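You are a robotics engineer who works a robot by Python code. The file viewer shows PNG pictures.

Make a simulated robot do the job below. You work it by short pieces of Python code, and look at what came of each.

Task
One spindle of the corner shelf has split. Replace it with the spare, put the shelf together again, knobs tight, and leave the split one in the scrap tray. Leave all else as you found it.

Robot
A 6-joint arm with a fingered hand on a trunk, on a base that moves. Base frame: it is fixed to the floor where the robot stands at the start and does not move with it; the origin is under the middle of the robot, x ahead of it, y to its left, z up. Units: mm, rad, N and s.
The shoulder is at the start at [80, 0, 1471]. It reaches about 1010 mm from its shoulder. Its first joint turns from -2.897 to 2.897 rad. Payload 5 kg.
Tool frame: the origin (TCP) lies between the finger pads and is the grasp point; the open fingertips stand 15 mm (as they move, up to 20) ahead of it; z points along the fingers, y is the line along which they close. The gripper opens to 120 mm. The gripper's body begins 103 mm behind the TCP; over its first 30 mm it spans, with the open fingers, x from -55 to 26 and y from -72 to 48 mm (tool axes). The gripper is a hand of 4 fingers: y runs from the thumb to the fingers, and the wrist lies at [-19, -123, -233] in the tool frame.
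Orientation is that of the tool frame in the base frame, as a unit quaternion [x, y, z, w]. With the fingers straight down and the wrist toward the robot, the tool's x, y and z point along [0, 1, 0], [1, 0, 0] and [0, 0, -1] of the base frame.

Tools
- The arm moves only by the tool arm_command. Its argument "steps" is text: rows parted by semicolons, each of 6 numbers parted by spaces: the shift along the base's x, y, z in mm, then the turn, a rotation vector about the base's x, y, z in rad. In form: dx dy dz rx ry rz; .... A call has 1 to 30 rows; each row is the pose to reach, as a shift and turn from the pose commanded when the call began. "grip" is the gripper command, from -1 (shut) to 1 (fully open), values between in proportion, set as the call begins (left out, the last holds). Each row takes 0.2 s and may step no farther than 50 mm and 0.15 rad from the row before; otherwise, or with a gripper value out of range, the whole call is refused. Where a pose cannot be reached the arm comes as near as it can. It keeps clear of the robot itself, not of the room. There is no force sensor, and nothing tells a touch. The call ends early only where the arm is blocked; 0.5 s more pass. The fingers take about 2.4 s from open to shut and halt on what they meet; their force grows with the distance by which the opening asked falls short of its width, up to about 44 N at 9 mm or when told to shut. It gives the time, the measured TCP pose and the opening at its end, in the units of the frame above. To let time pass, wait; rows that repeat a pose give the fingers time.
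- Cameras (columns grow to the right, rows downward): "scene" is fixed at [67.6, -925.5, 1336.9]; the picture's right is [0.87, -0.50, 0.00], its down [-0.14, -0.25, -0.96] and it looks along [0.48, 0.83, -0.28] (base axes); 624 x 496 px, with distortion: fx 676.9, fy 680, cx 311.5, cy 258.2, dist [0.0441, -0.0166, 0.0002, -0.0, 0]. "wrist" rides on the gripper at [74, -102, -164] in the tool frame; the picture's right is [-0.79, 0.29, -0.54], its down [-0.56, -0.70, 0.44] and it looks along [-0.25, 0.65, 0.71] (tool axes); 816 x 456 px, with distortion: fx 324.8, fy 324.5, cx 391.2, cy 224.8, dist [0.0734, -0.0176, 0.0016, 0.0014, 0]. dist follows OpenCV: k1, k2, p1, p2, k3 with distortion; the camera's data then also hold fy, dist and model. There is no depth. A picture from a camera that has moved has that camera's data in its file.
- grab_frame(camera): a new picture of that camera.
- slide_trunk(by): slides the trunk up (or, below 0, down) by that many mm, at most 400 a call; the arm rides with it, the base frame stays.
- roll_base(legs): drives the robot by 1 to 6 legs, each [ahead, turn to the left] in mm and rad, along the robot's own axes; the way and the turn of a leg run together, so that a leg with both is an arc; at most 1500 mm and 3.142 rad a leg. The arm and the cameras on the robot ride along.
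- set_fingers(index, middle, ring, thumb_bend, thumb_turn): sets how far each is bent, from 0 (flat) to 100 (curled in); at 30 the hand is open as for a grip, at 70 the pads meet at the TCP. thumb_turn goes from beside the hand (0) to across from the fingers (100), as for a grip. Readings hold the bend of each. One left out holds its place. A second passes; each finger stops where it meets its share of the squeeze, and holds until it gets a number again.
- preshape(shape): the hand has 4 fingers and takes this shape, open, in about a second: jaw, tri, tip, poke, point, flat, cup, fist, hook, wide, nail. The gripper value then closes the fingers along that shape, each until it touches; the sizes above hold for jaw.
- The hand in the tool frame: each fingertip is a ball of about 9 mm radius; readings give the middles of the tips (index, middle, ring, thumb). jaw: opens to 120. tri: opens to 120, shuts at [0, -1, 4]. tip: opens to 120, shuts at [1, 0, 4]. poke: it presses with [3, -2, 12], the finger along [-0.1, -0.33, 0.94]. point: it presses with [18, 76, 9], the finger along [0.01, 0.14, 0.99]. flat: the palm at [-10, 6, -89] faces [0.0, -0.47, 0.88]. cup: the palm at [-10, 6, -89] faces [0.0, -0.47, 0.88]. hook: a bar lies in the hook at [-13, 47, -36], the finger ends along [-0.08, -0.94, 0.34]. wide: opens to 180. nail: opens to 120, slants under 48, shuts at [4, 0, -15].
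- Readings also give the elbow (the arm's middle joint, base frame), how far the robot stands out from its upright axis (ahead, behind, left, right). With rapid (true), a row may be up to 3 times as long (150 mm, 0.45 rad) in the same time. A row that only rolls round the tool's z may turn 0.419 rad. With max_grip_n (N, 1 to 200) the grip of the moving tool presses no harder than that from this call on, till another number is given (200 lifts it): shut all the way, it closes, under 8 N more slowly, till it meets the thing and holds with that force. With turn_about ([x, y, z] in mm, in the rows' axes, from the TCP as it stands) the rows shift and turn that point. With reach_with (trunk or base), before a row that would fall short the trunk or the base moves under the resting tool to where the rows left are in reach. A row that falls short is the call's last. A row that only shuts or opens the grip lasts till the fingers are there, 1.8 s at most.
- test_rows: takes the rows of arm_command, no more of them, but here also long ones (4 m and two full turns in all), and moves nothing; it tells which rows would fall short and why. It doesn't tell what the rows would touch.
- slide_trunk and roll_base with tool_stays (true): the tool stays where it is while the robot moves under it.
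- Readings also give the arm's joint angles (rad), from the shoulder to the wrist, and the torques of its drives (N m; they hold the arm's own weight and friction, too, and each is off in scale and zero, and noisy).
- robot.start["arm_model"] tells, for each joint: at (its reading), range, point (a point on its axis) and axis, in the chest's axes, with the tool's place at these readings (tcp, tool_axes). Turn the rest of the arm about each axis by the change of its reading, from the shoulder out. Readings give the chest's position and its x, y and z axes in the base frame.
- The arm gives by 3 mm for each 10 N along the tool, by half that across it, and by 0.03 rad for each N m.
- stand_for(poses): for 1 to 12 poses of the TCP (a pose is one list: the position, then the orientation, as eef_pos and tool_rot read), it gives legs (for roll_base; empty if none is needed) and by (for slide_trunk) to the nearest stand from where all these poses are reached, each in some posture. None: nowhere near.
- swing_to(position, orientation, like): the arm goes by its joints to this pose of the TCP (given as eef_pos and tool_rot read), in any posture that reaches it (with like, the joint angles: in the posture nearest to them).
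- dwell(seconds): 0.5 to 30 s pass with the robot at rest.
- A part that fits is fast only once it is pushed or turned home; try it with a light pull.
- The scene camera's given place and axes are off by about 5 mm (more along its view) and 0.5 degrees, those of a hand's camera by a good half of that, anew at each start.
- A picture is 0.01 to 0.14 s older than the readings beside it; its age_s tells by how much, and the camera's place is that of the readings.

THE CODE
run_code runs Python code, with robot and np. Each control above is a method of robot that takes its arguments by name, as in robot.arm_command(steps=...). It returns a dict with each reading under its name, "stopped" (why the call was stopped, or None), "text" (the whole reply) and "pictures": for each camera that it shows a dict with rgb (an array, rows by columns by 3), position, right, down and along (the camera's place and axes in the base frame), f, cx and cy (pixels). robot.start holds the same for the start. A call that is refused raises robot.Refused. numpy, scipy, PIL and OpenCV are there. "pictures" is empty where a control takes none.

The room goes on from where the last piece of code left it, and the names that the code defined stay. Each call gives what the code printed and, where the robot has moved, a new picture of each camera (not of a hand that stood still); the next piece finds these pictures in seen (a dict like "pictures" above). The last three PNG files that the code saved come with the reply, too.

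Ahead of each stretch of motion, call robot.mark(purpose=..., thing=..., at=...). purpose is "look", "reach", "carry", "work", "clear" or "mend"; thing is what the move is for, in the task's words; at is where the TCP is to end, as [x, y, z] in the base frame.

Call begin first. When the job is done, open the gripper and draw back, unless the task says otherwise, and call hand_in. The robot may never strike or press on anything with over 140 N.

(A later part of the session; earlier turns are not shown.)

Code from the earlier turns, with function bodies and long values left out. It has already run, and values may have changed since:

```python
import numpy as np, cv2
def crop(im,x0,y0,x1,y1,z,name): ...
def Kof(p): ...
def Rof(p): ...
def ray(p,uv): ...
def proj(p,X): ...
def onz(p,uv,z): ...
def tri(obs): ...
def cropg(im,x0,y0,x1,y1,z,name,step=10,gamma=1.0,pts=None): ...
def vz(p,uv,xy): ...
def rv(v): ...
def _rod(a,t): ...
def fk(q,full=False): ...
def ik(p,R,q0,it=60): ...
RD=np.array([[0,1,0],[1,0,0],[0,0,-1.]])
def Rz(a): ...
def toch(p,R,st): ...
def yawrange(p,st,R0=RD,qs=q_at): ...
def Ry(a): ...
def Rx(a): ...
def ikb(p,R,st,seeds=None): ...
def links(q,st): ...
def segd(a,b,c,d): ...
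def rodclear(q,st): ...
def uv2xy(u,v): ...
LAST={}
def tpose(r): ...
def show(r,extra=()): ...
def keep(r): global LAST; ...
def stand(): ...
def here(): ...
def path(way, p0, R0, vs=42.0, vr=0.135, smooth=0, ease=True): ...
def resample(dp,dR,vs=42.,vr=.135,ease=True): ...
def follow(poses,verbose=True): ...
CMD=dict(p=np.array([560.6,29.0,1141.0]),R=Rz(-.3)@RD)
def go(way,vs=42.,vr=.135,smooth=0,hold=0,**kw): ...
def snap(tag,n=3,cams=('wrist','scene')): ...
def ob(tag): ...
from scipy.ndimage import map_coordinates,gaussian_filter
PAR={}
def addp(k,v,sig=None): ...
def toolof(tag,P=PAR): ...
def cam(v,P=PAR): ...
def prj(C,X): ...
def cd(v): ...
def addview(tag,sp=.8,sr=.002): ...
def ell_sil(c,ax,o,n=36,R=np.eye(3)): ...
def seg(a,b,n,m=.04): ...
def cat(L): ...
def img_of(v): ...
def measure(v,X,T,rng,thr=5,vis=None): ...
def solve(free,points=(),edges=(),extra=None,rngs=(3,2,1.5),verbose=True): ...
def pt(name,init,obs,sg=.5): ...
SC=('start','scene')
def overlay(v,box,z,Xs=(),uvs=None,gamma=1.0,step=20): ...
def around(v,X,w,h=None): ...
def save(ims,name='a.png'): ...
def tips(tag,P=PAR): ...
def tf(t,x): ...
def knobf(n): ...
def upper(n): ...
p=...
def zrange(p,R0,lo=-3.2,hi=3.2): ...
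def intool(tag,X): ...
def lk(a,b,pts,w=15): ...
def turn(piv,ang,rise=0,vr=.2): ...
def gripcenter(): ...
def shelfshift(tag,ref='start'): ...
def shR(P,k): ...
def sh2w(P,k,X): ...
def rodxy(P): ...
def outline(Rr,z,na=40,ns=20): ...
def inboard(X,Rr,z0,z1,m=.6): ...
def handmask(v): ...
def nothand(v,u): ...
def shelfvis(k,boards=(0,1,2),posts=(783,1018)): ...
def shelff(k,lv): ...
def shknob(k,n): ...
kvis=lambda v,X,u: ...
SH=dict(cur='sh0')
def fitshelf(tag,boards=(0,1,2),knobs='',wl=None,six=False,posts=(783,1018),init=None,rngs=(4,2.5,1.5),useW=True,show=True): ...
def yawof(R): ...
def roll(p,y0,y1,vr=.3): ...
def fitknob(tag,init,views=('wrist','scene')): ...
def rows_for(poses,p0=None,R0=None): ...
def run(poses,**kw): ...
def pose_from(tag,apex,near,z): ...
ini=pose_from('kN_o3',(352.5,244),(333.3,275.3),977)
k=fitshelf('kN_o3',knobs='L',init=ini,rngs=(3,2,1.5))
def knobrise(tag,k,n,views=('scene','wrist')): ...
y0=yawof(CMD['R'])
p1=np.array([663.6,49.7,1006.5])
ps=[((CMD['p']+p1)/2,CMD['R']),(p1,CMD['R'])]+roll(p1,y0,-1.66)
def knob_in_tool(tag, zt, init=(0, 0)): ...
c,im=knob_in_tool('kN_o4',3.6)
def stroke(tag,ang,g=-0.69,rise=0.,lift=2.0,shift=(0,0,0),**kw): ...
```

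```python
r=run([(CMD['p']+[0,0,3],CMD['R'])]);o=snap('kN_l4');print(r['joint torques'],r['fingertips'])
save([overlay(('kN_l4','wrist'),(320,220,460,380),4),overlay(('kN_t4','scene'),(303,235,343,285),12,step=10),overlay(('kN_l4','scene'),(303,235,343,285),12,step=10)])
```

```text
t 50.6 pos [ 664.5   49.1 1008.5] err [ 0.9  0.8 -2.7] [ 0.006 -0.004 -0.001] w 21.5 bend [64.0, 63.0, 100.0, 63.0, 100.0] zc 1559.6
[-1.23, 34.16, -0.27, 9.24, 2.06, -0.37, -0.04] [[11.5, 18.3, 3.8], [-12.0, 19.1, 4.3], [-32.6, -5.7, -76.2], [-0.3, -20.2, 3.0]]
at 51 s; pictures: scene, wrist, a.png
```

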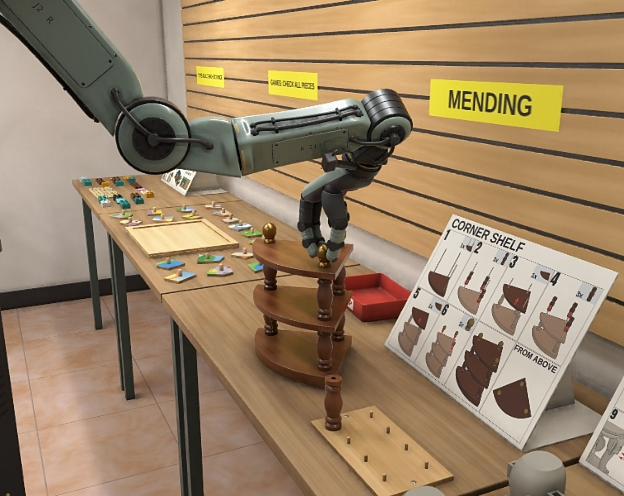

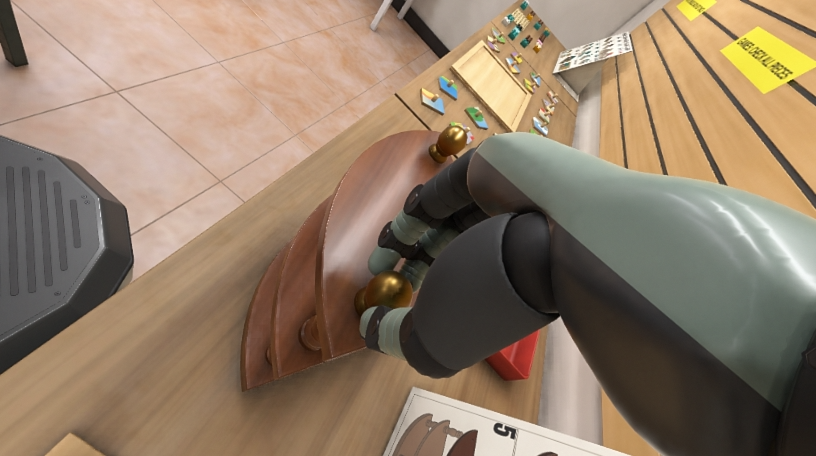

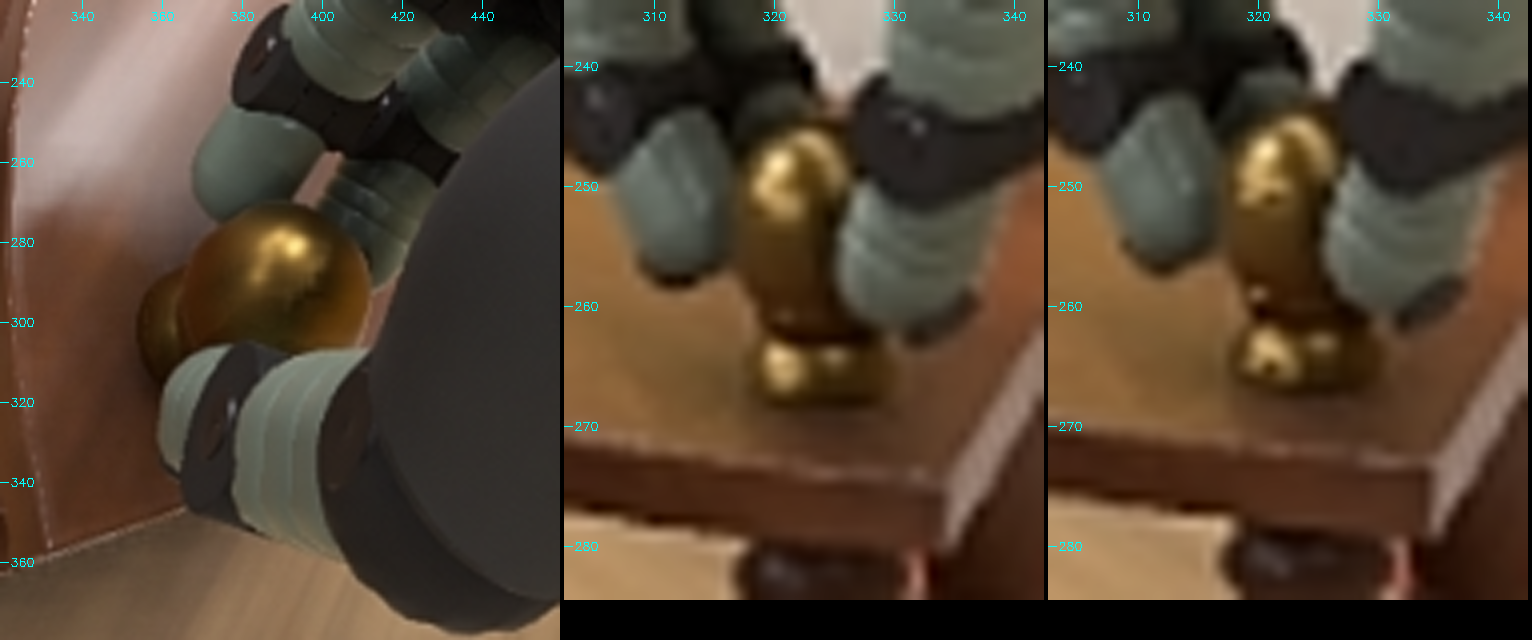

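```python
def vedge(im,x,y0,y1,sign,w=2):
    g=gaussian_filter(im.astype(float).mean(2),.5);ys=np.arange(y0,y1,.05)
    pr=np.mean([map_coordinates(g,[ys,np.full_like(ys,x+d)],order=3) for d in np.linspace(-w,w,9)],0);d=np.gradient(pr,ys)*sign
    j=d.argmax();ww=np.maximum(d-.6*d[j],0)*(np.abs(ys-ys[j])<1.2);return (ww*ys).sum()/ww.sum()
def footgap(tag,k,n='N',dz=0):
    v=(tag,'scene');C=cam(v);im=ob(tag)['scene']['rgb'];X=sh2w(PAR,k,np.r_[rodxy(PAR)[n],977.]);u=prj(C,X)[0]
    d=C[0]-X;d[2]=0;d/=np.linalg.norm(d)
    uf=prj(C,X+d*10.5)[0];ut=prj(C,X+d*14+[0,0,-11-9])[0]
    a=vedge(im,uf[0],uf[1]-4,uf[1]+2.5,1)
    # lower edge of the top board, against the dark spindle below
    oo,R=shR(PAR,k);dl=d@R;r0=np.r_[rodxy(PAR)[n],0];ts=np.linspace(0,120,1200);P_=r0+ts[:,None]*dl;ins=(np.hypot(P_[:,0],P_[:,1])<198.6)&(P_[:,0]>np.abs(P_[:,1]));E=P_[ins][-1]
    ue=prj(C,sh2w(PAR,k,E+[0,0,966.1]))[0];b=vedge(im,ue[0],ue[1]-3.5,ue[1]+2.5,-1)
    sc=(prj(C,X)[0]-prj(C,X+[0,0,1])[0])[1]
    return round((uf[1]-a)/sc,2),round((ue[1]-b)/sc,2),round(((uf[1]-a)-(ue[1]-b))/sc,2)
for t,k in [('start','sh0'),('appr1','sh0'),('appr3','sh0'),('kN_t2','sh_kN_o2'),('kN_o2','sh_kN_o2'),('kN_o3','sh_kN_o3'),('kN_o4','sh_kN_o3'),('kN_t4','sh_kN_o3'),('kN_l4','sh_kN_o3')]: print(t,footgap(t,k))
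```

```text
start (np.float64(0.76), np.float64(0.5), np.float64(0.26))
appr1 (np.float64(0.76), np.float64(0.48), np.float64(0.29))
appr3 (np.float64(0.7), np.float64(0.51), np.float64(0.19))
kN_t2 (np.float64(-2.04), np.float64(4.39), np.float64(-6.44))
kN_o2 (np.float64(1.01), np.float64(0.82), np.float64(0.19))
kN_o3 (np.float64(0.83), np.float64(0.82), np.float64(0.01))
kN_o4 (np.float64(0.7), np.float64(0.86), np.float64(-0.15))
kN_t4 (np.float64(2.2), np.float64(1.07), np.float64(1.13))
kN_l4 (np.float64(3.99), np.float64(3.39), np.float64(0.59))
at 51 s; pictures: none, as the robot has not moved
```

```python
save([overlay(('kN_open','wrist'),(50,50,290,230),5,step=0)],'a.png')
save([overlay(('kN_t1','wrist'),(90,0,410,200),4,step=0)],'b.png')
save([overlay(('kN_o4','wrist'),(0,0,220,230),5,step=0)],'c.png')
```

```text
at 51 s; pictures: a.png, b.png, c.png
```

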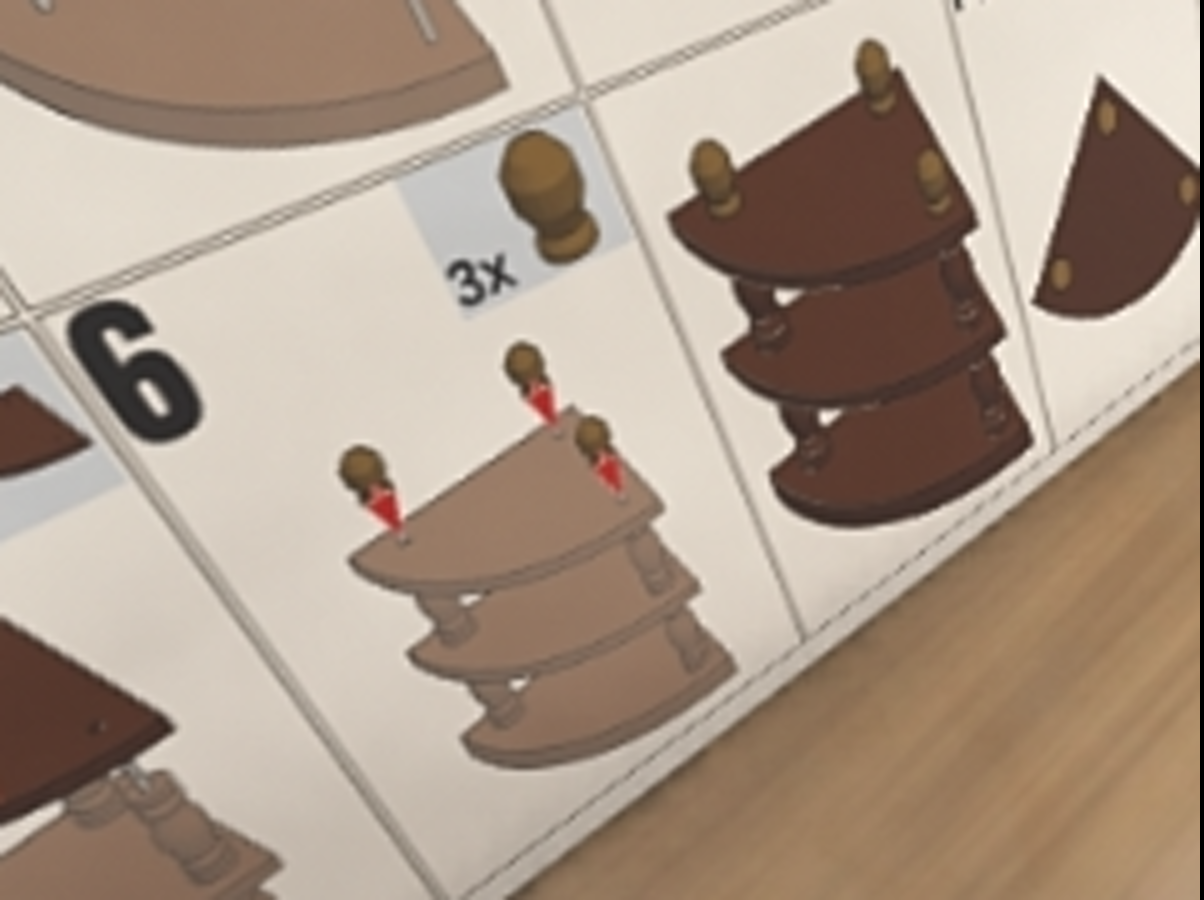

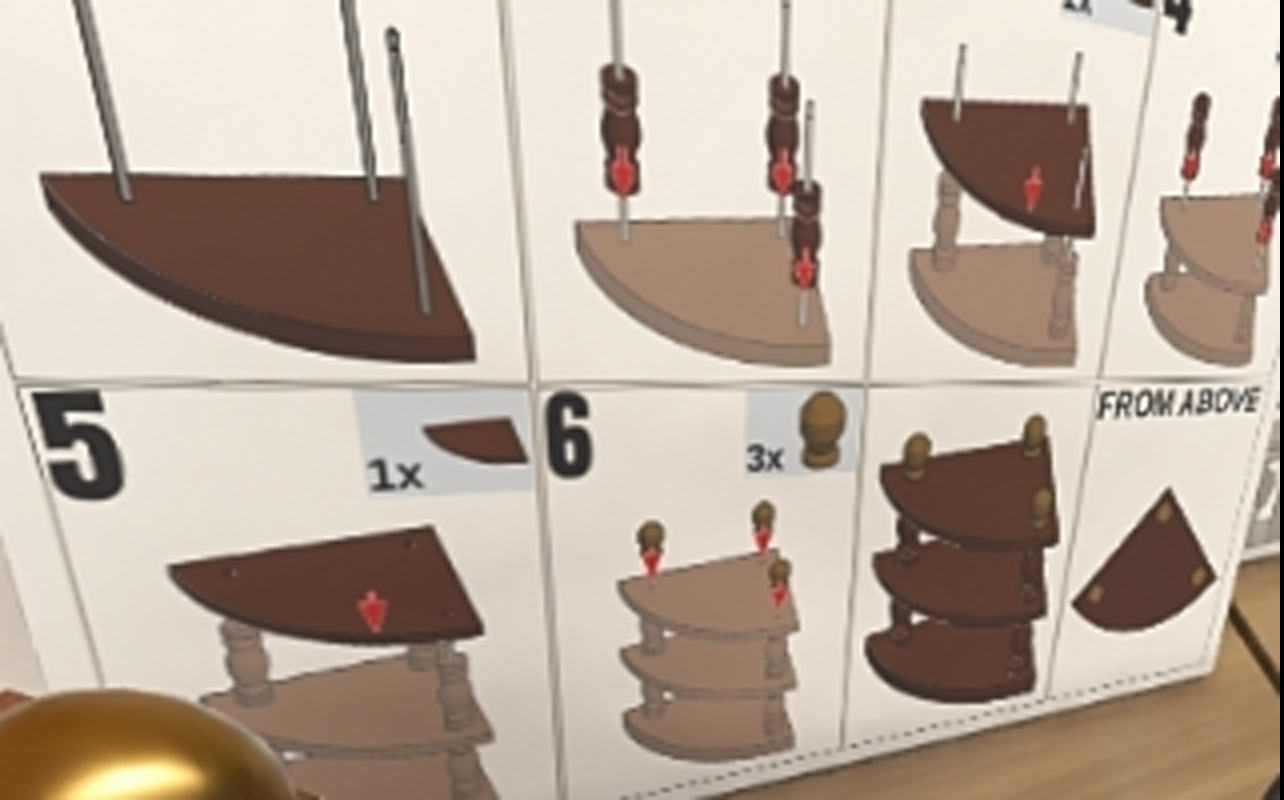

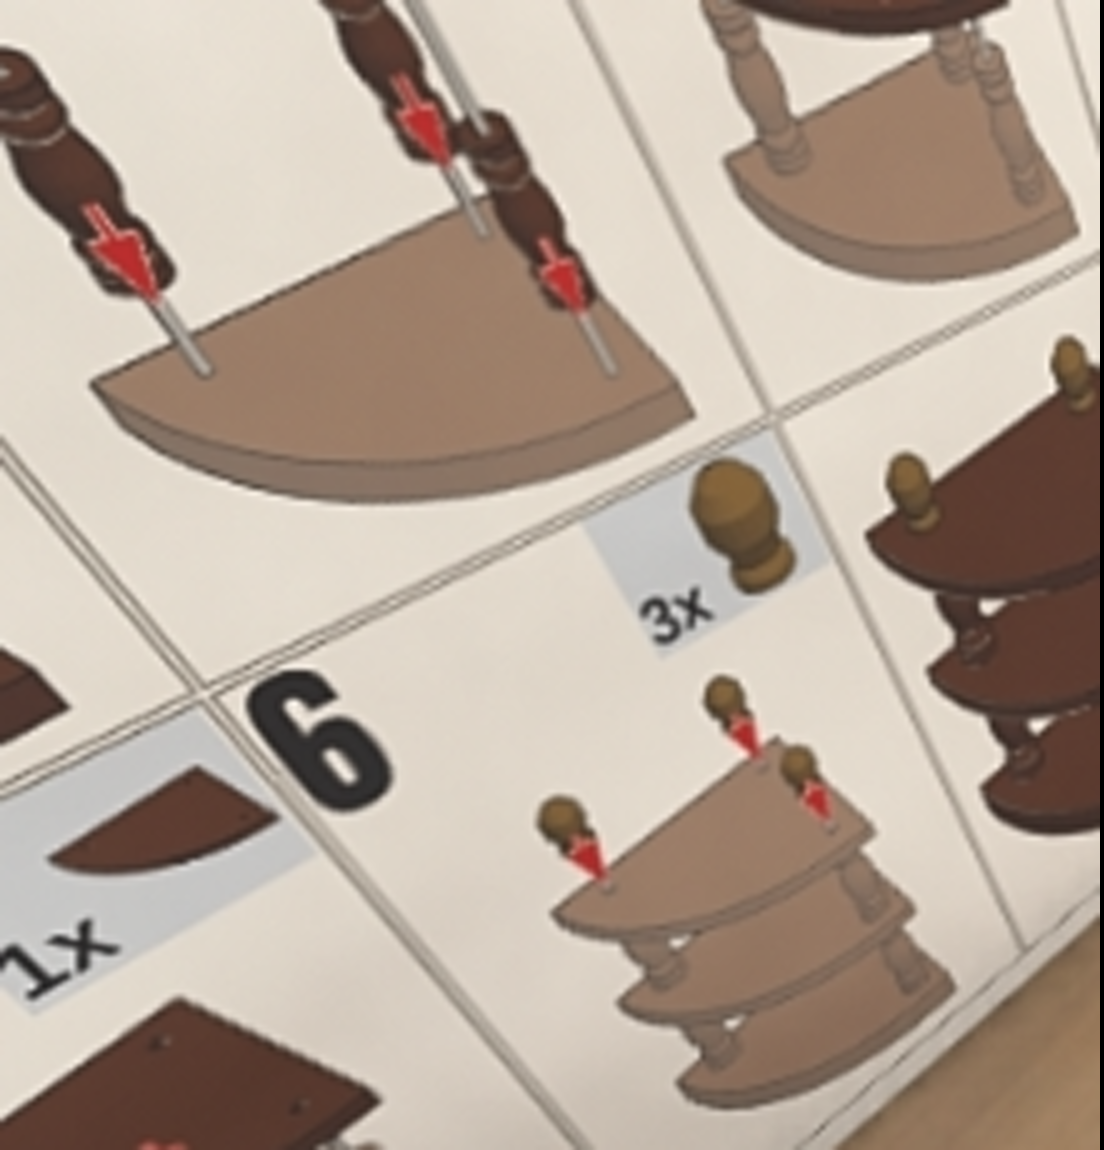

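```python
for t in('kN_open','kN_grip','kN_t1','kN_t2','kN_o2','kN_t3','kN_o3','kN_o4','kN_t4','kN_l4'): print(t,ob(t)['r']['joint torques'])
ims=[]
for t,k0 in [('kN_open','sh0'),('kN_o2','sh_kN_o2'),('kN_o4','sh_kN_o3')]:
    k='loc';addp(k,PAR[k0][:3],[5,5,.05]);vw=(t,'wrist')
    def f(P,o):
        X,T=outline(P['shd'][0],P['shd'][6],200,100);oo,R=shR(P,'loc');return oo+X@R.T,T@R.T
    def vis(v,X,u):
        return shelfvis('loc')(v,X,u)|((u[:,1]>400)&(u[:,0]>400)&(u[:,0]<440))
    E=[dict(v=vw,f=f,vis=vis,s=.8,thr=4)]
    M=solve([k],(),E,rngs=(6,3,1.5),verbose=False)
    z=knobrise(t,k,'N',('wrist',));print(t,PAR[k],z)
    ims.append(overlay(vw,(300,250,450,456),3,[f(PAR,0)[0][M[0][2]],ell_sil(sh2w(PAR,k,np.r_[rodxy(PAR)['N'],z[0]]),[14.08,14.08,16.54],cam(vw)[0],40)[0]]))
save(ims)
```

```text
kN_open [-0.47, 23.68, -0.21, 6.77, -1.11, 0.07, -0.04]
kN_grip [0.28, 25.1, 0.2, 8.27, -1.32, -0.38, 0.04]
kN_t1 [-0.89, 22.14, -0.15, 8.29, -0.66, 1.08, 0.18]
kN_t2 [-2.6, 28.3, 0.35, 7.17, 2.28, 1.15, -0.15]
kN_o2 [-0.68, 23.67, 0.02, 7.43, -1.14, 0.06, -0.05]
kN_t3 [-5.11, 26.59, -0.72, 6.1, 2.57, -0.19, -0.04]
kN_o3 [-0.41, 30.03, -0.22, 6.58, 1.09, -0.49, -0.01]
kN_o4 [-0.59, 26.61, -0.35, 6.98, -1.12, 0.18, -0.04]
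kN_t4 [-1.87, 32.11, 0.28, 7.42, 1.89, 0.29, -0.02]
kN_l4 [-1.23, 34.16, -0.27, 9.24, 2.06, -0.37, -0.04]
kN_open [793.706 151.024   3.061] [1001.59]
kN_o2 [793.242 151.06    3.081] [1002.5]
kN_o4 [792.697 155.967   3.178] [1002.45]
at 51 s; pictures: a.png
```

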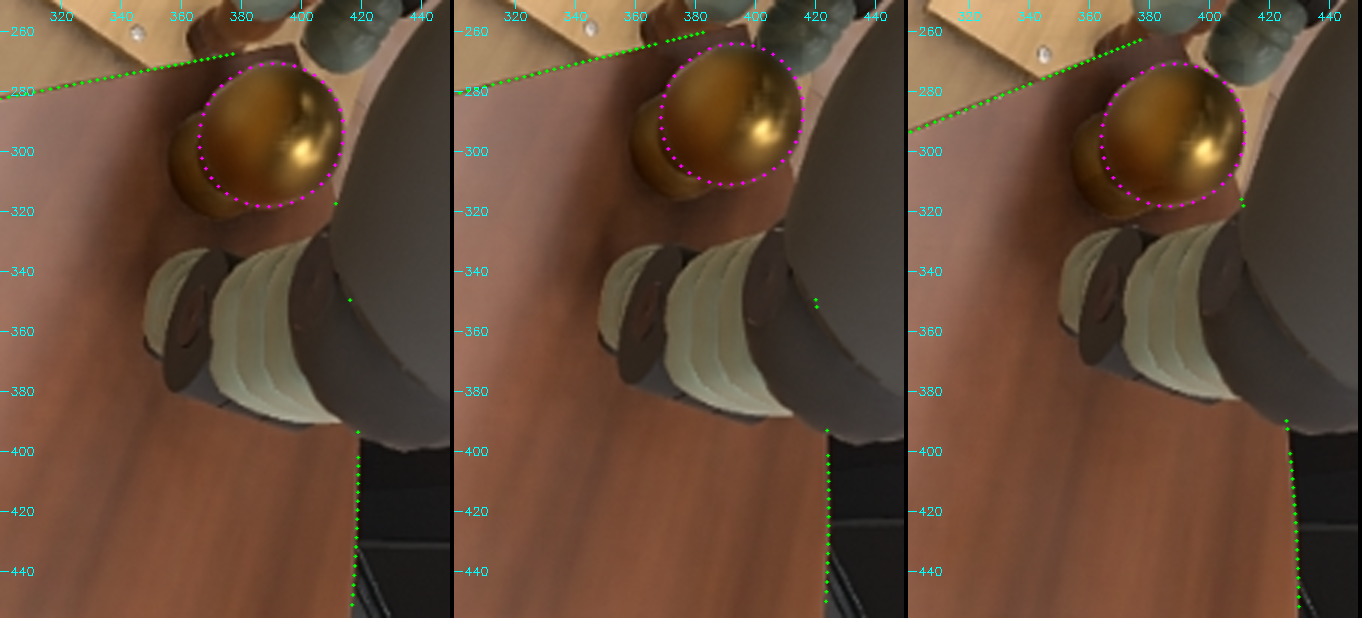

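```python
def rewind(p1,y1,g=-0.25):
    y0=yawof(CMD['R']);p1=np.array(p1,float)
    return run([((CMD['p']+p1)/2,CMD['R']),(p1,CMD['R'])]+roll(p1,y0,y1),grip=g)
r=run([(CMD['p']+[0,0,-4.5],CMD['R'])],quiet=True)
r=rewind([663.6,49.7,1006.5],-1.66);o=snap('kN_o5',n=6);addview('kN_o5',1.)
print(footgap('kN_o4','sh_kN_o3'),footgap('kN_o5','sh_kN_o3'),shelfshift('kN_o5','kN_o4'))
for t,k0 in [('kN_o5','sh_kN_o3')]:
    k='loc';addp(k,PAR[k0][:3],[5,5,.05]);vw=(t,'wrist')
    M=solve([k],(),[dict(v=vw,f=f,vis=vis,s=.8,thr=4)],rngs=(6,3,1.5),verbose=False);print(t,PAR[k],knobrise(t,k,'N',('wrist',)))
save([overlay((t,'wrist'),(345,255,425,335),8,gamma=.7,step=10) for t in('kN_o4','kN_o5')],'a.png')
save([overlay((t,'scene'),(308,240,338,283),16,gamma=.7,step=5) for t in('kN_o4','kN_o5')],'b.png')
```

```text
t 55.9 pos [ 664.6   51.2 1006.5] err [1.  1.5 0. ] [-0.002 -0.002 -0.001] w 46.3 bend [54.0, 55.0, 95.0, 53.0, 100.0] zc 1558.2
(np.float64(0.7), np.float64(0.86), np.float64(-0.15)) (np.float64(0.5), np.float64(1.02), np.float64(-0.52)) [[0.0, -0.0], [-0.1, -0.0], [-0.1, 0.1], [0.5, 0.0], [0.2, 0.0]]
kN_o5 [793.532 155.41    3.188] [1003.3]
at 56 s; pictures: scene, wrist, a.png, b.png
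```

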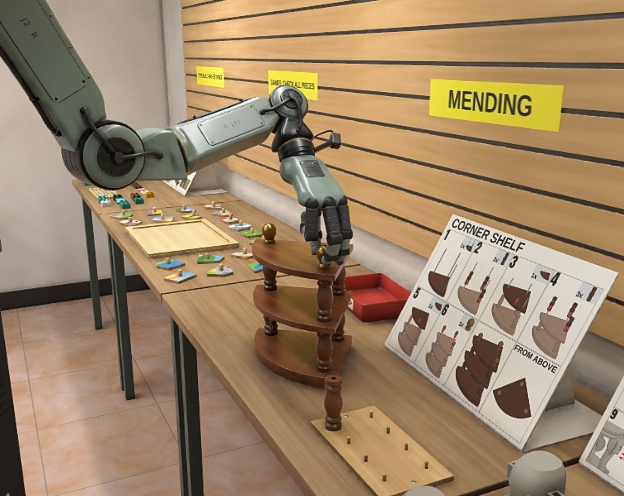

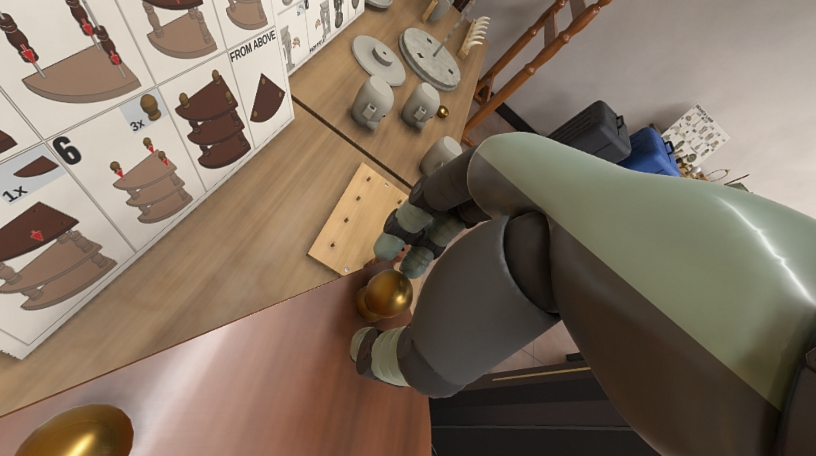

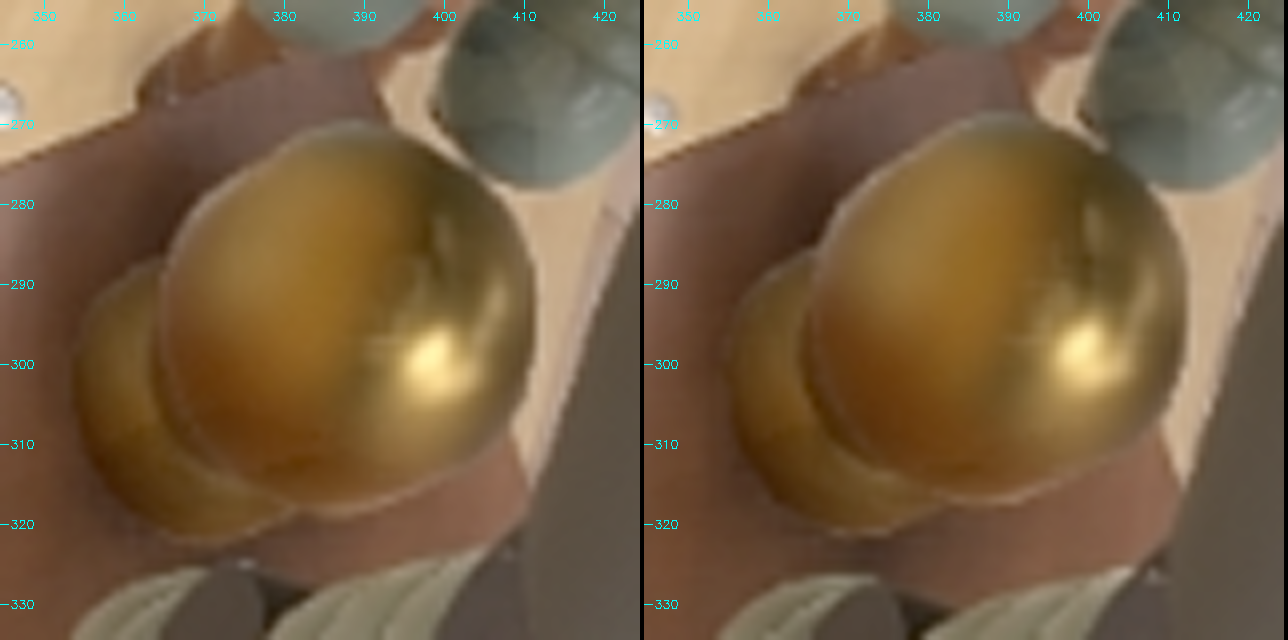

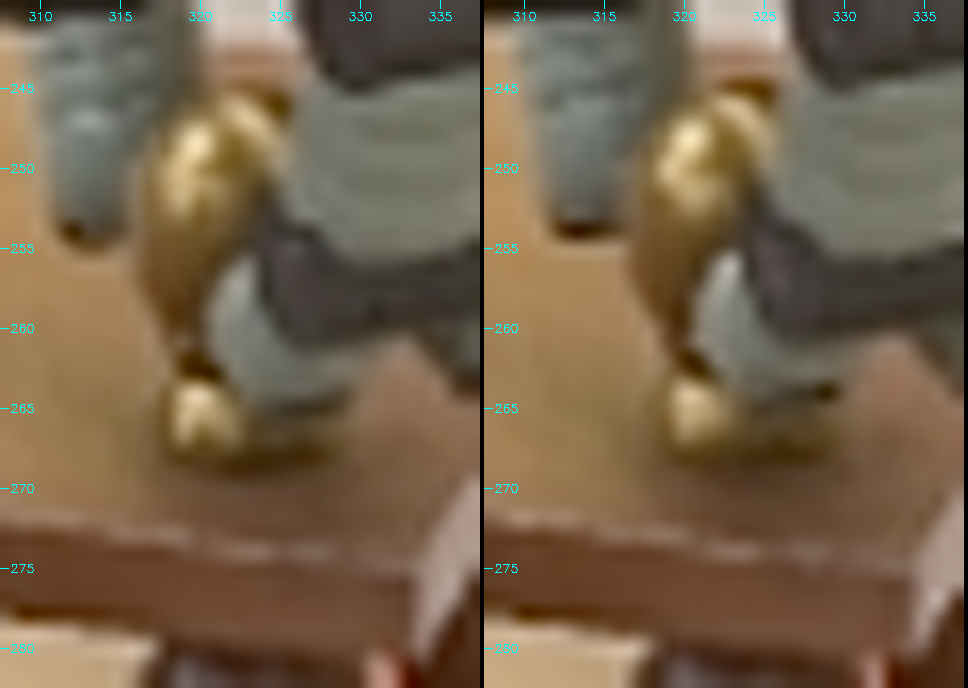

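```python
def RT(t): return RD@Rx(t)   # lean about the tool's x
for t in (0,.1,.15,.2,.25,.3):
    R=RT(t);w=R@np.array([-19,-123,-233])
    print(t,np.round(w),[np.round(zrange(np.r_[sh2w(PAR,'sh_kN_o3',np.r_[r,1000])[:2],1006],R),1).tolist() for n,r in rodxy(PAR).items()])
for t in (-.1,-.15,-.2,-.25,-.3):
    R=RT(t);w=R@np.array([-19,-123,-233])
    print(t,np.round(w),[np.round(zrange(np.r_[sh2w(PAR,'sh_kN_o3',np.r_[r,1000])[:2],1006],R),1).tolist() for n,r in rodxy(PAR).items()])
```

```text
0 [-123.  -19.  233.] [[-2.0, 1.9], [-1.8, 1.9], [-1.5, 2.4]]
0.1 [-99. -19. 244.] [[-2.2, 2.1], [-1.9, 1.9], [-1.5, 2.4]]
0.15 [-87. -19. 249.] [[-2.4, 2.2], [-1.9, 1.9], [-1.5, 2.4]]
0.2 [-74. -19. 253.] [[-2.7, 2.4], [-1.9, 1.9], [-1.5, 2.4]]
0.25 [-62. -19. 256.] [[-2.8, 3.1], [-1.9, 2.0], [-1.6, 2.5]]
0.3 [-49. -19. 259.] [[-2.8, 3.1], [-1.9, 2.0], [-1.6, 2.5]]
-0.1 [-146.  -19.  220.] [[-1.8, 1.7], [-1.8, 1.9], [-1.5, 2.8]]
-0.15 [-156.  -19.  212.] [[-1.7, 1.7], [-1.8, 1.9], [-1.5, 2.6]]
-0.2 [-167.  -19.  204.] [[-1.7, 1.6], [-1.8, 2.2], [-1.5, 2.5]]
-0.25 [-177.  -19.  195.] [[-1.6, 1.6], [-1.8, 2.1], [-1.5, 2.4]]
-0.3 [-186.  -19.  186.] [[-1.6, 1.6], [-1.8, 2.0], [-1.5, 2.3]]
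at 56 s; pictures: none, as the robot has not moved
```

```python
def stroke(tag,y1,g=-0.69,rise=0.,lift=4.0,shift=(0,0,0),vr=.145,**kw):
    p=CMD['p']+shift;ang=y1-CMD['yaw']
    run([(p,CMD['R'])]*(1 if np.linalg.norm(shift)<1e-6 else 4),quiet=True,grip=g,**kw)
    gc=gripcenter()
    piv=CMD['p']+CMD['R']@np.array([0,.7,0])
    ps=turn(piv,ang,rise,vr)
    if lift: ps+=[(ps[-1][0]+[0,0,lift],ps[-1][1])]
    r=run(ps);CMD['yaw']=y1;print('grip',gc,gripcenter(),r['joint torques']);return snap(tag)
def rewind(p1,y1,g=-0.25,down=True):
    y0=CMD['yaw'];p1=np.array(p1,float)
    pre=[(np.r_[CMD['p'][:2],p1[2]],CMD['R']),(p1,CMD['R'])]
    r=run(pre+roll(p1,y0,y1),grip=g,quiet=True);CMD['yaw']=y1;return r
CMD['yaw']=-1.66
o=stroke('kN_t5',1.78,rise=.2)
print(footgap('kN_t5','sh_kN_o3'))
save([overlay((t,'scene'),(303,235,343,285),10,step=10) for t in('kN_t4','kN_l4','kN_t5')])
```

```text
t 62.9 pos [ 665.2   48.5 1008.2] err [ 1.5  0.2 -2.5] [ 0.     0.    -0.001] w 21.0 bend [65.0, 64.0, 100.0, 63.0, 100.0] zc 1557.5
grip [-0.637  0.811 20.428] [-2.447  1.077 20.842] [-1.76, 34.57, -0.8, 6.95, 1.9, -0.99, 0.1]
(np.float64(-2.58), np.float64(3.34), np.float64(-5.92))
at 63 s; pictures: scene, wrist, a.png
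```

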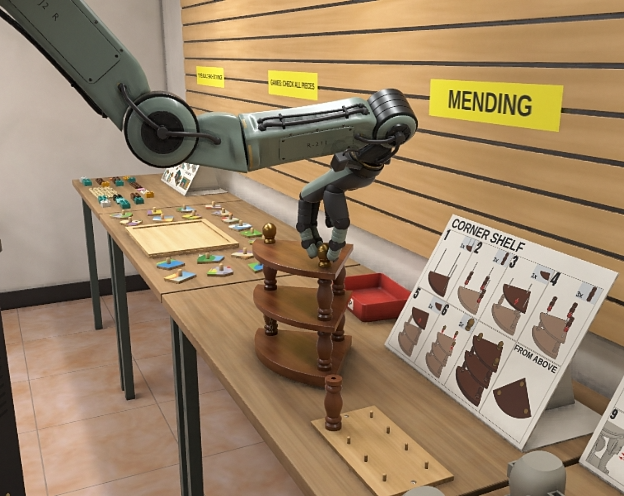

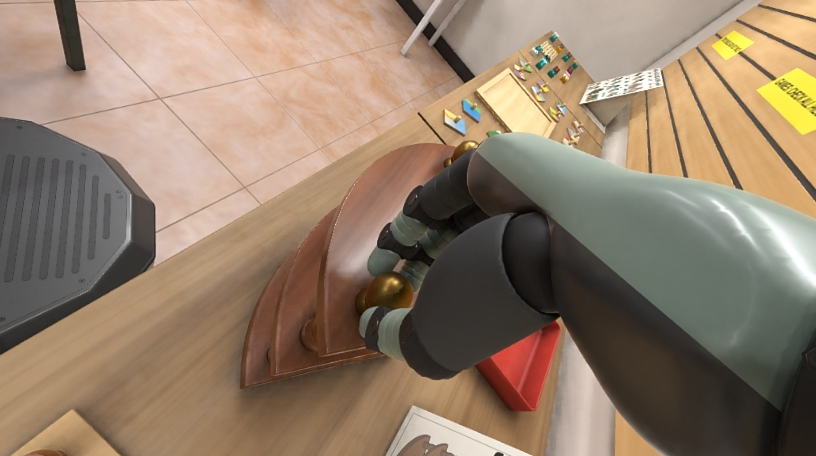

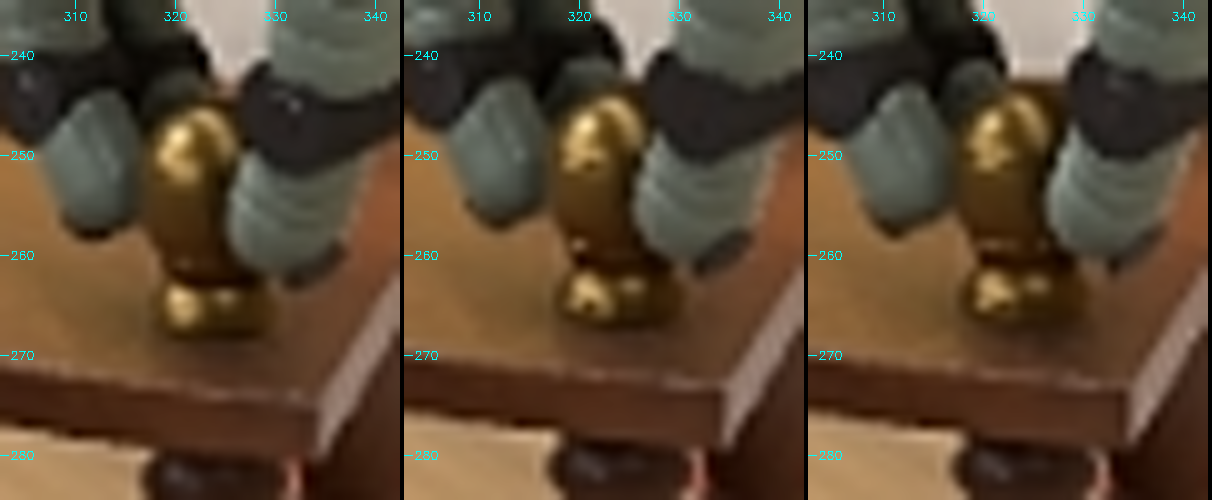

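```python
def boardrise(tag,ref,k,n):
    # rise of the top board's lower edge near rod n in the scene picture, mm
    C=cam((tag,'scene'));r0=np.r_[rodxy(PAR)[n],0];oo,R=shR(PAR,k)
    pts=dict(N=[(.68,),(.6,)],L=[(-.35,),(-.2,)],A=None)[n]
    if n=='A': E=[np.array([a,a,966.1]) for a in (12,22)]
    else: E=[np.array([198.6*np.cos(a[0]),198.6*np.sin(a[0]),966.1]) for a in pts]
    U=prj(C,sh2w(PAR,k,np.array(E)))
    return -lk(ob(ref)['scene']['rgb'],ob(tag)['scene']['rgb'],U,11)[:,1].mean()/.56
print(boardrise('kN_t5','kN_o5','sh_kN_o3','N'),boardrise('kN_t4','kN_o4','sh_kN_o3','N'))
KN=dict(p=np.array([663.9,49.5,1007.0]),i=5)
def cycle(n,y0,y1,k,nmax=3,lift=3.5):
    for j in range(nmax):
        KN['i']+=1;i=KN['i'];to,tt='k%s_o%d'%(n,i),'k%s_t%d'%(n,i)
        rewind(KN['p'],y0);snap(to);addview(to,1.)
        c,im=knob_in_tool(to,3.6);d=np.r_[c-[-.3,1.0],0];sh=CMD['R']@d if np.linalg.norm(d)>1.3 else np.zeros(3)
        if np.linalg.norm(d)>5: print('off centre',c);save([im]);return
        KN['p']=KN['p']+sh+[0,0,.5]
        stroke(tt,y1,rise=.2,lift=lift,shift=sh);b=boardrise(tt,to,k,n);print(i,'centre',c,'board rise',round(b,2))
        if b<1.0: break
    X=sh2w(PAR,k,np.r_[rodxy(PAR)[n],990])
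    save([overlay((t,'scene'),around((t,'scene'),X,40,54),10,step=10) for t in(to,tt)]+[overlay((tt,'wrist'),(330,240,450,360),4)])
cycle('N',-1.7,1.78,'sh_kN_o3',2)
```

```text
2.6254926 0.01613072
t 73.6 pos [ 666.    47.7 1008. ] err [ 2.3  1.4 -2.7] [ 0.002  0.    -0.001] w 20.9 bend [64.0, 64.0, 100.0, 63.0, 100.0] zc 1559.2
grip [-0.5    0.646 20.355] [-0.755  0.92  20.621] [0.68, 33.96, 0.39, 8.17, 1.5, -1.03, -0.04]
6 centre [-0.335  2.799] board rise -0.0
at 74 s; pictures: scene, wrist, a.png
```

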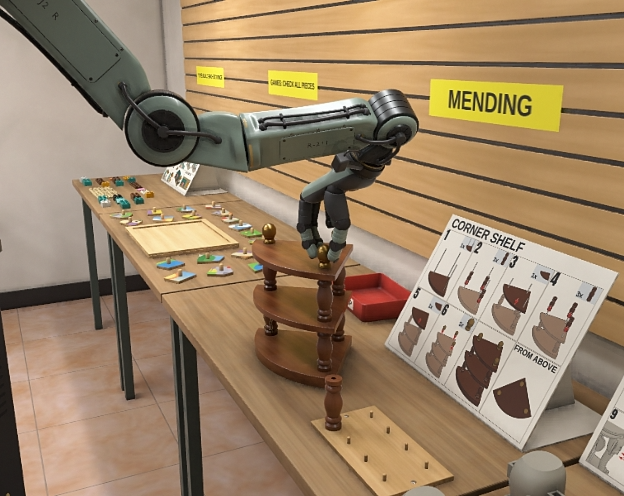

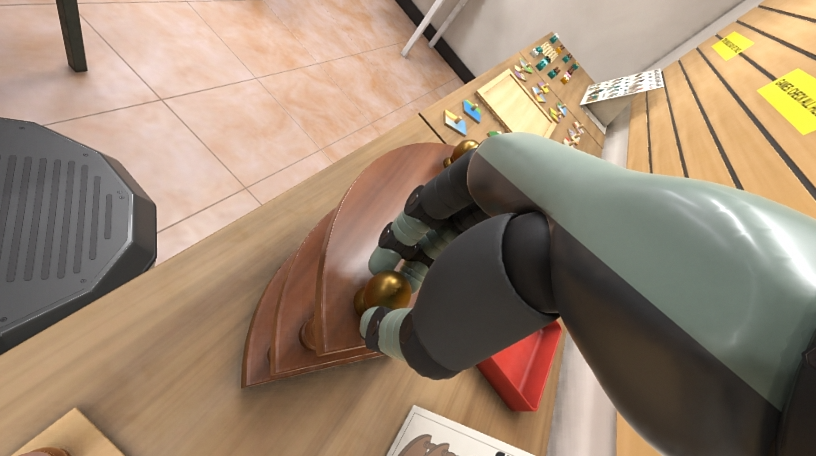

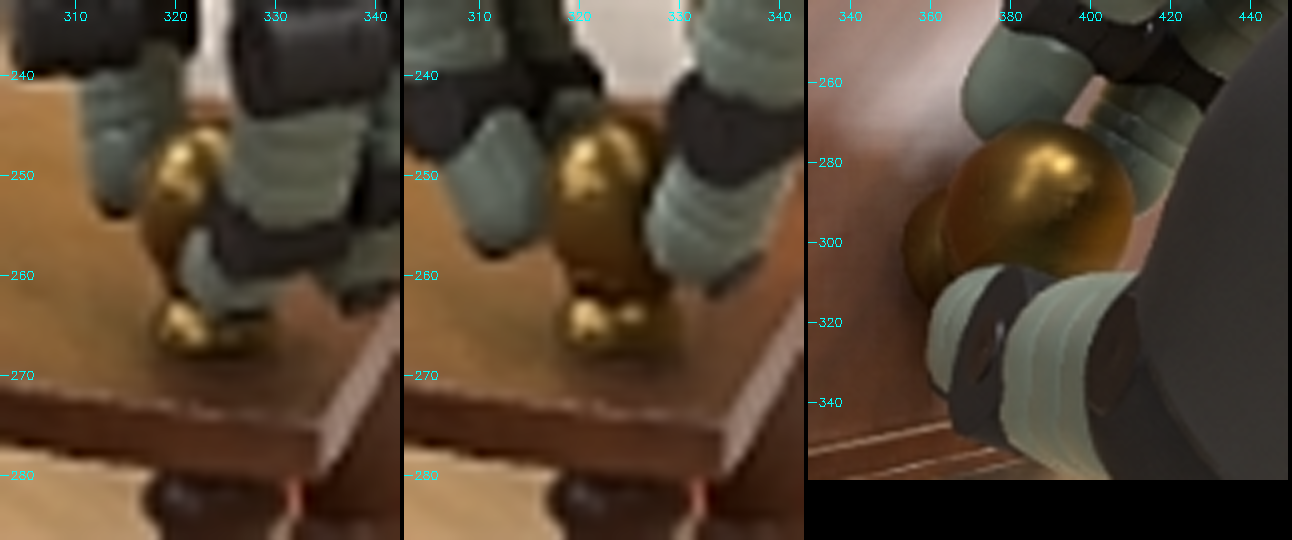

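```python
def neck(tag,k,n):
    # height of the dark groove above the knob's foot in the scene picture, mm over the board
    C=cam((tag,'scene'));X=sh2w(PAR,k,np.r_[rodxy(PAR)[n],977.]);d=C[0]-X;d[2]=0;d/=np.linalg.norm(d);zs=np.arange(4,18,.1)
    g=gaussian_filter(ob(tag)['scene']['rgb'].astype(float).mean(2),.5);U=prj(C,X+d*8+np.c_[0*zs,0*zs,zs])
    pr=np.mean([map_coordinates(g,[U[:,1],U[:,0]+e],order=3) for e in(-2.5,-2,-1.5,-1)],0);gr=-np.gradient(pr);j=gr.argmax();w=np.maximum(gr-.6*gr[j],0)*(np.abs(zs-zs[j])<2);return round(float((w*zs).sum()/w.sum()),2)
print([(t,neck(t,'sh0' if t=='start' else 'sh_kN_o3','N')) for t in('start','kN_o3','kN_o4','kN_t4','kN_l4','kN_o5','kN_t5','kN_o6','kN_t6')])
def cycle(n,y0,y1,k,nmax=3,lift=3.5,first=False):
    for j in range(nmax):
        KN['i']+=1;i=KN['i'];to,tt='k%s_o%d'%(n,i),'k%s_t%d'%(n,i)
        if not(first and j==0): rewind(KN['p'],y0)
        snap(to);addview(to,1.)
        c,im=knob_in_tool(to,3.6);d=np.r_[c-[-.3,1.3],0];sh=CMD['R']@d if np.linalg.norm(d)>1.6 else np.zeros(3)
        if np.linalg.norm(d)>5: print('off centre',c);save([im]);return
        KN['p']=KN['p']+sh+[0,0,.55]
        stroke(tt,y1,rise=.2,lift=lift,shift=sh);b=boardrise(tt,to,k,n);a0,a1=neck(to,k,n),neck(tt,k,n);print(i,'centre',c,'board rise',round(b,2),'neck',a0,a1)
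        if a1-a0-b>1.6: break
    X=sh2w(PAR,k,np.r_[rodxy(PAR)[n],990])
    save([overlay((t,'scene'),around((t,'scene'),X,40,54),10,step=10) for t in(to,tt)]+[overlay((tt,'wrist'),(330,240,450,360),4)])
KN['p'][2]=1007.8
cycle('N',-1.7,1.78,'sh_kN_o3',1)
```

```text
[('start', 9.13), ('kN_o3', 10.29), ('kN_o4', 10.13), ('kN_t4', 10.88), ('kN_l4', 12.99), ('kN_o5', 10.67), ('kN_t5', 13.92), ('kN_o6', 10.98), ('kN_t6', 12.29)]
t 84.3 pos [ 663.5   48.3 1010.6] err [-0.2  2.  -0.9] [ 0.004 -0.002 -0.001] w 22.0 bend [64.0, 64.0, 100.0, 63.0, 100.0] zc 1559.3
grip [-0.07   1.177 19.985] [ 0.624  1.324 20.296] [-0.65, 31.29, -0.27, 6.13, 1.33, -0.66, 0.07]
7 centre [0.096 1.458] board rise -0.03 neck 12.35 14.64
at 84 s; pictures: scene, wrist, a.png
```

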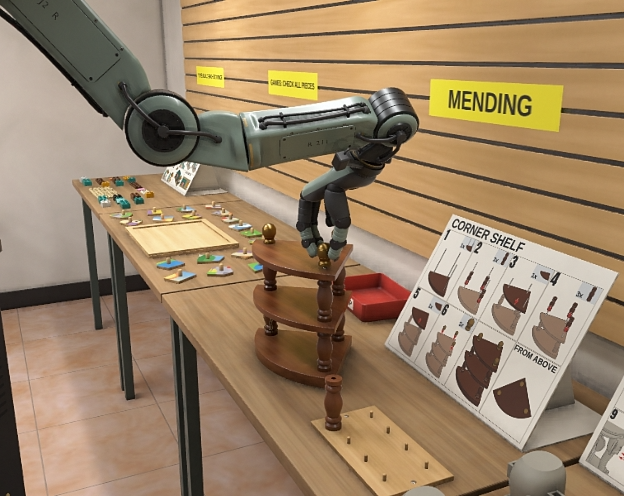

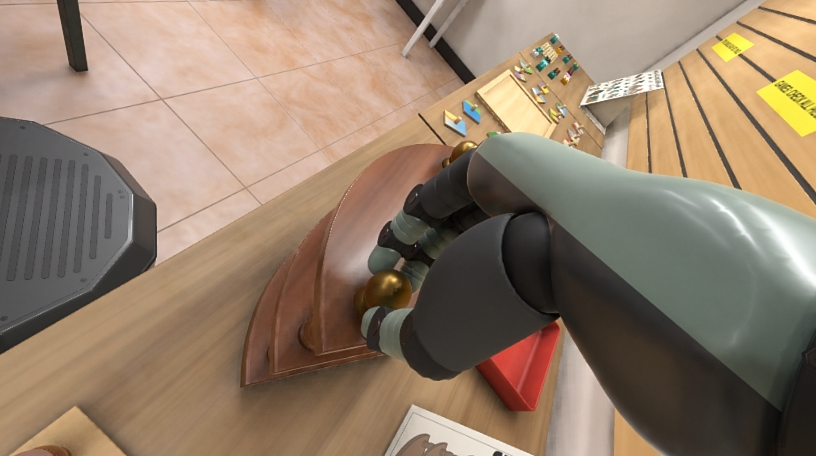

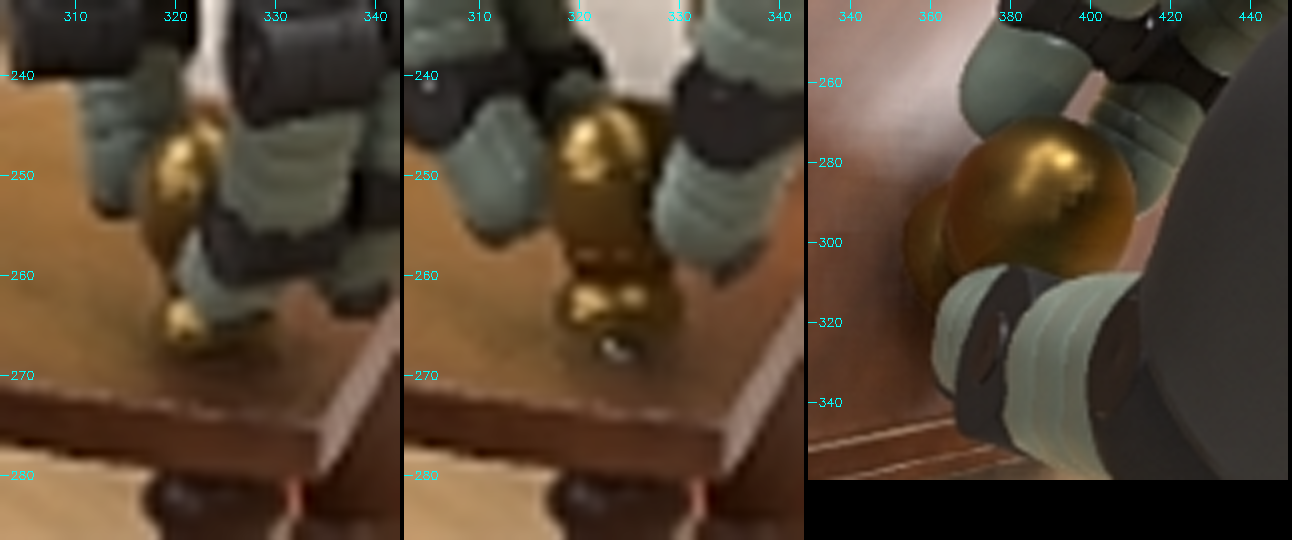

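```python
RW={n:sh2w(PAR,'sh_kN_o3',np.r_[r,1000])[:2] for n,r in rodxy(PAR).items()}
st=stand()
def zr(p,zc,R0=RD):
    s_=st[:3]+(zc,);az=np.arctan2(p[1]-st[1]-80*np.sin(st[2]),p[0]-st[0]-80*np.cos(st[2]))
    a=yawrange(p,s_,Rz(az)@R0,[st[2]-az,0,0,1.8,0,-1.3,0]);return None if a is None else np.round([a[0][0]+az,a[0][1]+az],1).tolist()
for zc in (1558,1535,1515,1490):
    print(zc,{n:zr(np.r_[r,1006],zc) for n,r in RW.items()},[zr(np.r_[p,790],zc) for p in [(718,-112),(714,-167),(710,-222)]])
print(zr(np.r_[RW['A'],1006],1558,RT(.2)),zr(np.r_[RW['A'],1006],1535,RT(.2)),zr(np.r_[RW['L'],1006],1535,RT(.2)))
```

```text
1558 {'A': [-2.0, 1.9], 'N': [-1.8, 1.9], 'L': [-1.5, 2.4]} [[-1.2, 0.1], [-1.0, -0.1], None]
1535 {'A': [-2.1, 2.0], 'N': [-1.7, 1.7], 'L': [-1.4, 2.2]} [[-1.4, 0.3], [-1.3, 0.2], [-1.1, -0.2]]
1515 {'A': [-2.2, 2.1], 'N': [-1.6, 1.6], 'L': [-1.3, 2.0]} [[-1.6, 0.5], [-1.4, 0.3], [-1.3, -0.0]]
1490 {'A': [-1.8, 2.2], 'N': [-1.5, 1.4], 'L': [-1.1, 1.9]} [[-1.8, 0.6], [-1.6, 0.5], [-1.5, 0.2]]
[-2.8, 2.5] [-2.8, 3.1] [-1.4, 2.2]
at 84 s; pictures: none, as the robot has not moved
```

```python
KSPOT=dict(N=(np.array([718,-112.]),.12),L=(np.array([714,-167.]),.03),A=(np.array([710,-222.]),-.4))
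robot.mark(purpose='carry',thing='near knob',at=[718,-112,790])
r=go([(CMD['p']+[0,0,25],CMD['R']),(np.array([668,35,1075]),Rz(1.2)@RD)],smooth=16)
def trunk(by,**kw):
    r=keep(robot.slide_trunk(by=by,**kw))
    if not kw.get('tool_stays'): CMD['p']=CMD['p']+[0,0,by]
    print('trunk',r['stopped'],r['eef_pos'],r['chest position'],here()[0]-CMD['p'])
trunk(-23);o=snap('kN_off',n=5);addview('kN_off',1.)
p,y=KSPOT['N']
ps=path([(np.r_[715,-105,1020],Rz(y)@RD),(np.r_[p,800],Rz(y)@RD)],CMD['p'],CMD['R'],smooth=70);follow(ps);r=run(ps);o=snap('kN_over');addview('kN_over',1.)
X=np.r_[RW['N'],980]
save([overlay(('kN_off','scene'),around(('kN_off','scene'),X,40,40),12,step=10),overlay(('kN_off','wrist'),around(('kN_off','wrist'),X,80,80),6,[X])],'a.png')
save([overlay(('kN_over','scene'),around(('kN_over','scene'),np.r_[p,780],70,70),8,[[np.r_[p,762]]],step=10),overlay(('kN_over','wrist'),(330,240,450,360),4)],'b.png')
```

```text
TEST: would fall short: row 1 (row 1: joint 5 at its end (1 is at the shoulder); short by 5.0 mm and 0.0 rad; another posture of the arm reaches the last pose; with reach_with the robot looks for a place from which the rows are in reach)
fingertips at the last pose, as now bent (base frame): [[664.0, 58.0, 1070.0], [685.0, 50.0, 1070.0], [698.0, 20.0, 1151.0], [662.0, 19.0, 1071.0]]
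Traceback (most recent call last):
  File "code40", line 4, in <module>
    r=go([(CMD['p']+[0,0,25],CMD['R']),(np.array([668,35,1075]),Rz(1.2)@RD)],smooth=16)
  File "code10", line 18, in go
    ps=path(way,CMD['p'],CMD['R'],vs,vr,smooth);return run(ps+[ps[-1]]*hold,**kw)
                                                       ~~~^^^^^^^^^^^^^^^^^^^^^^^
  File "code24", line 15, in run
    if r is None or r['stopped']: raise RuntimeError('move not done')
                                  ^^^^^^^^^^^^^^^^^^^^^^^^^^^^^^^^^^^
RuntimeError: move not done
at 84 s; pictures: scene, wrist
```

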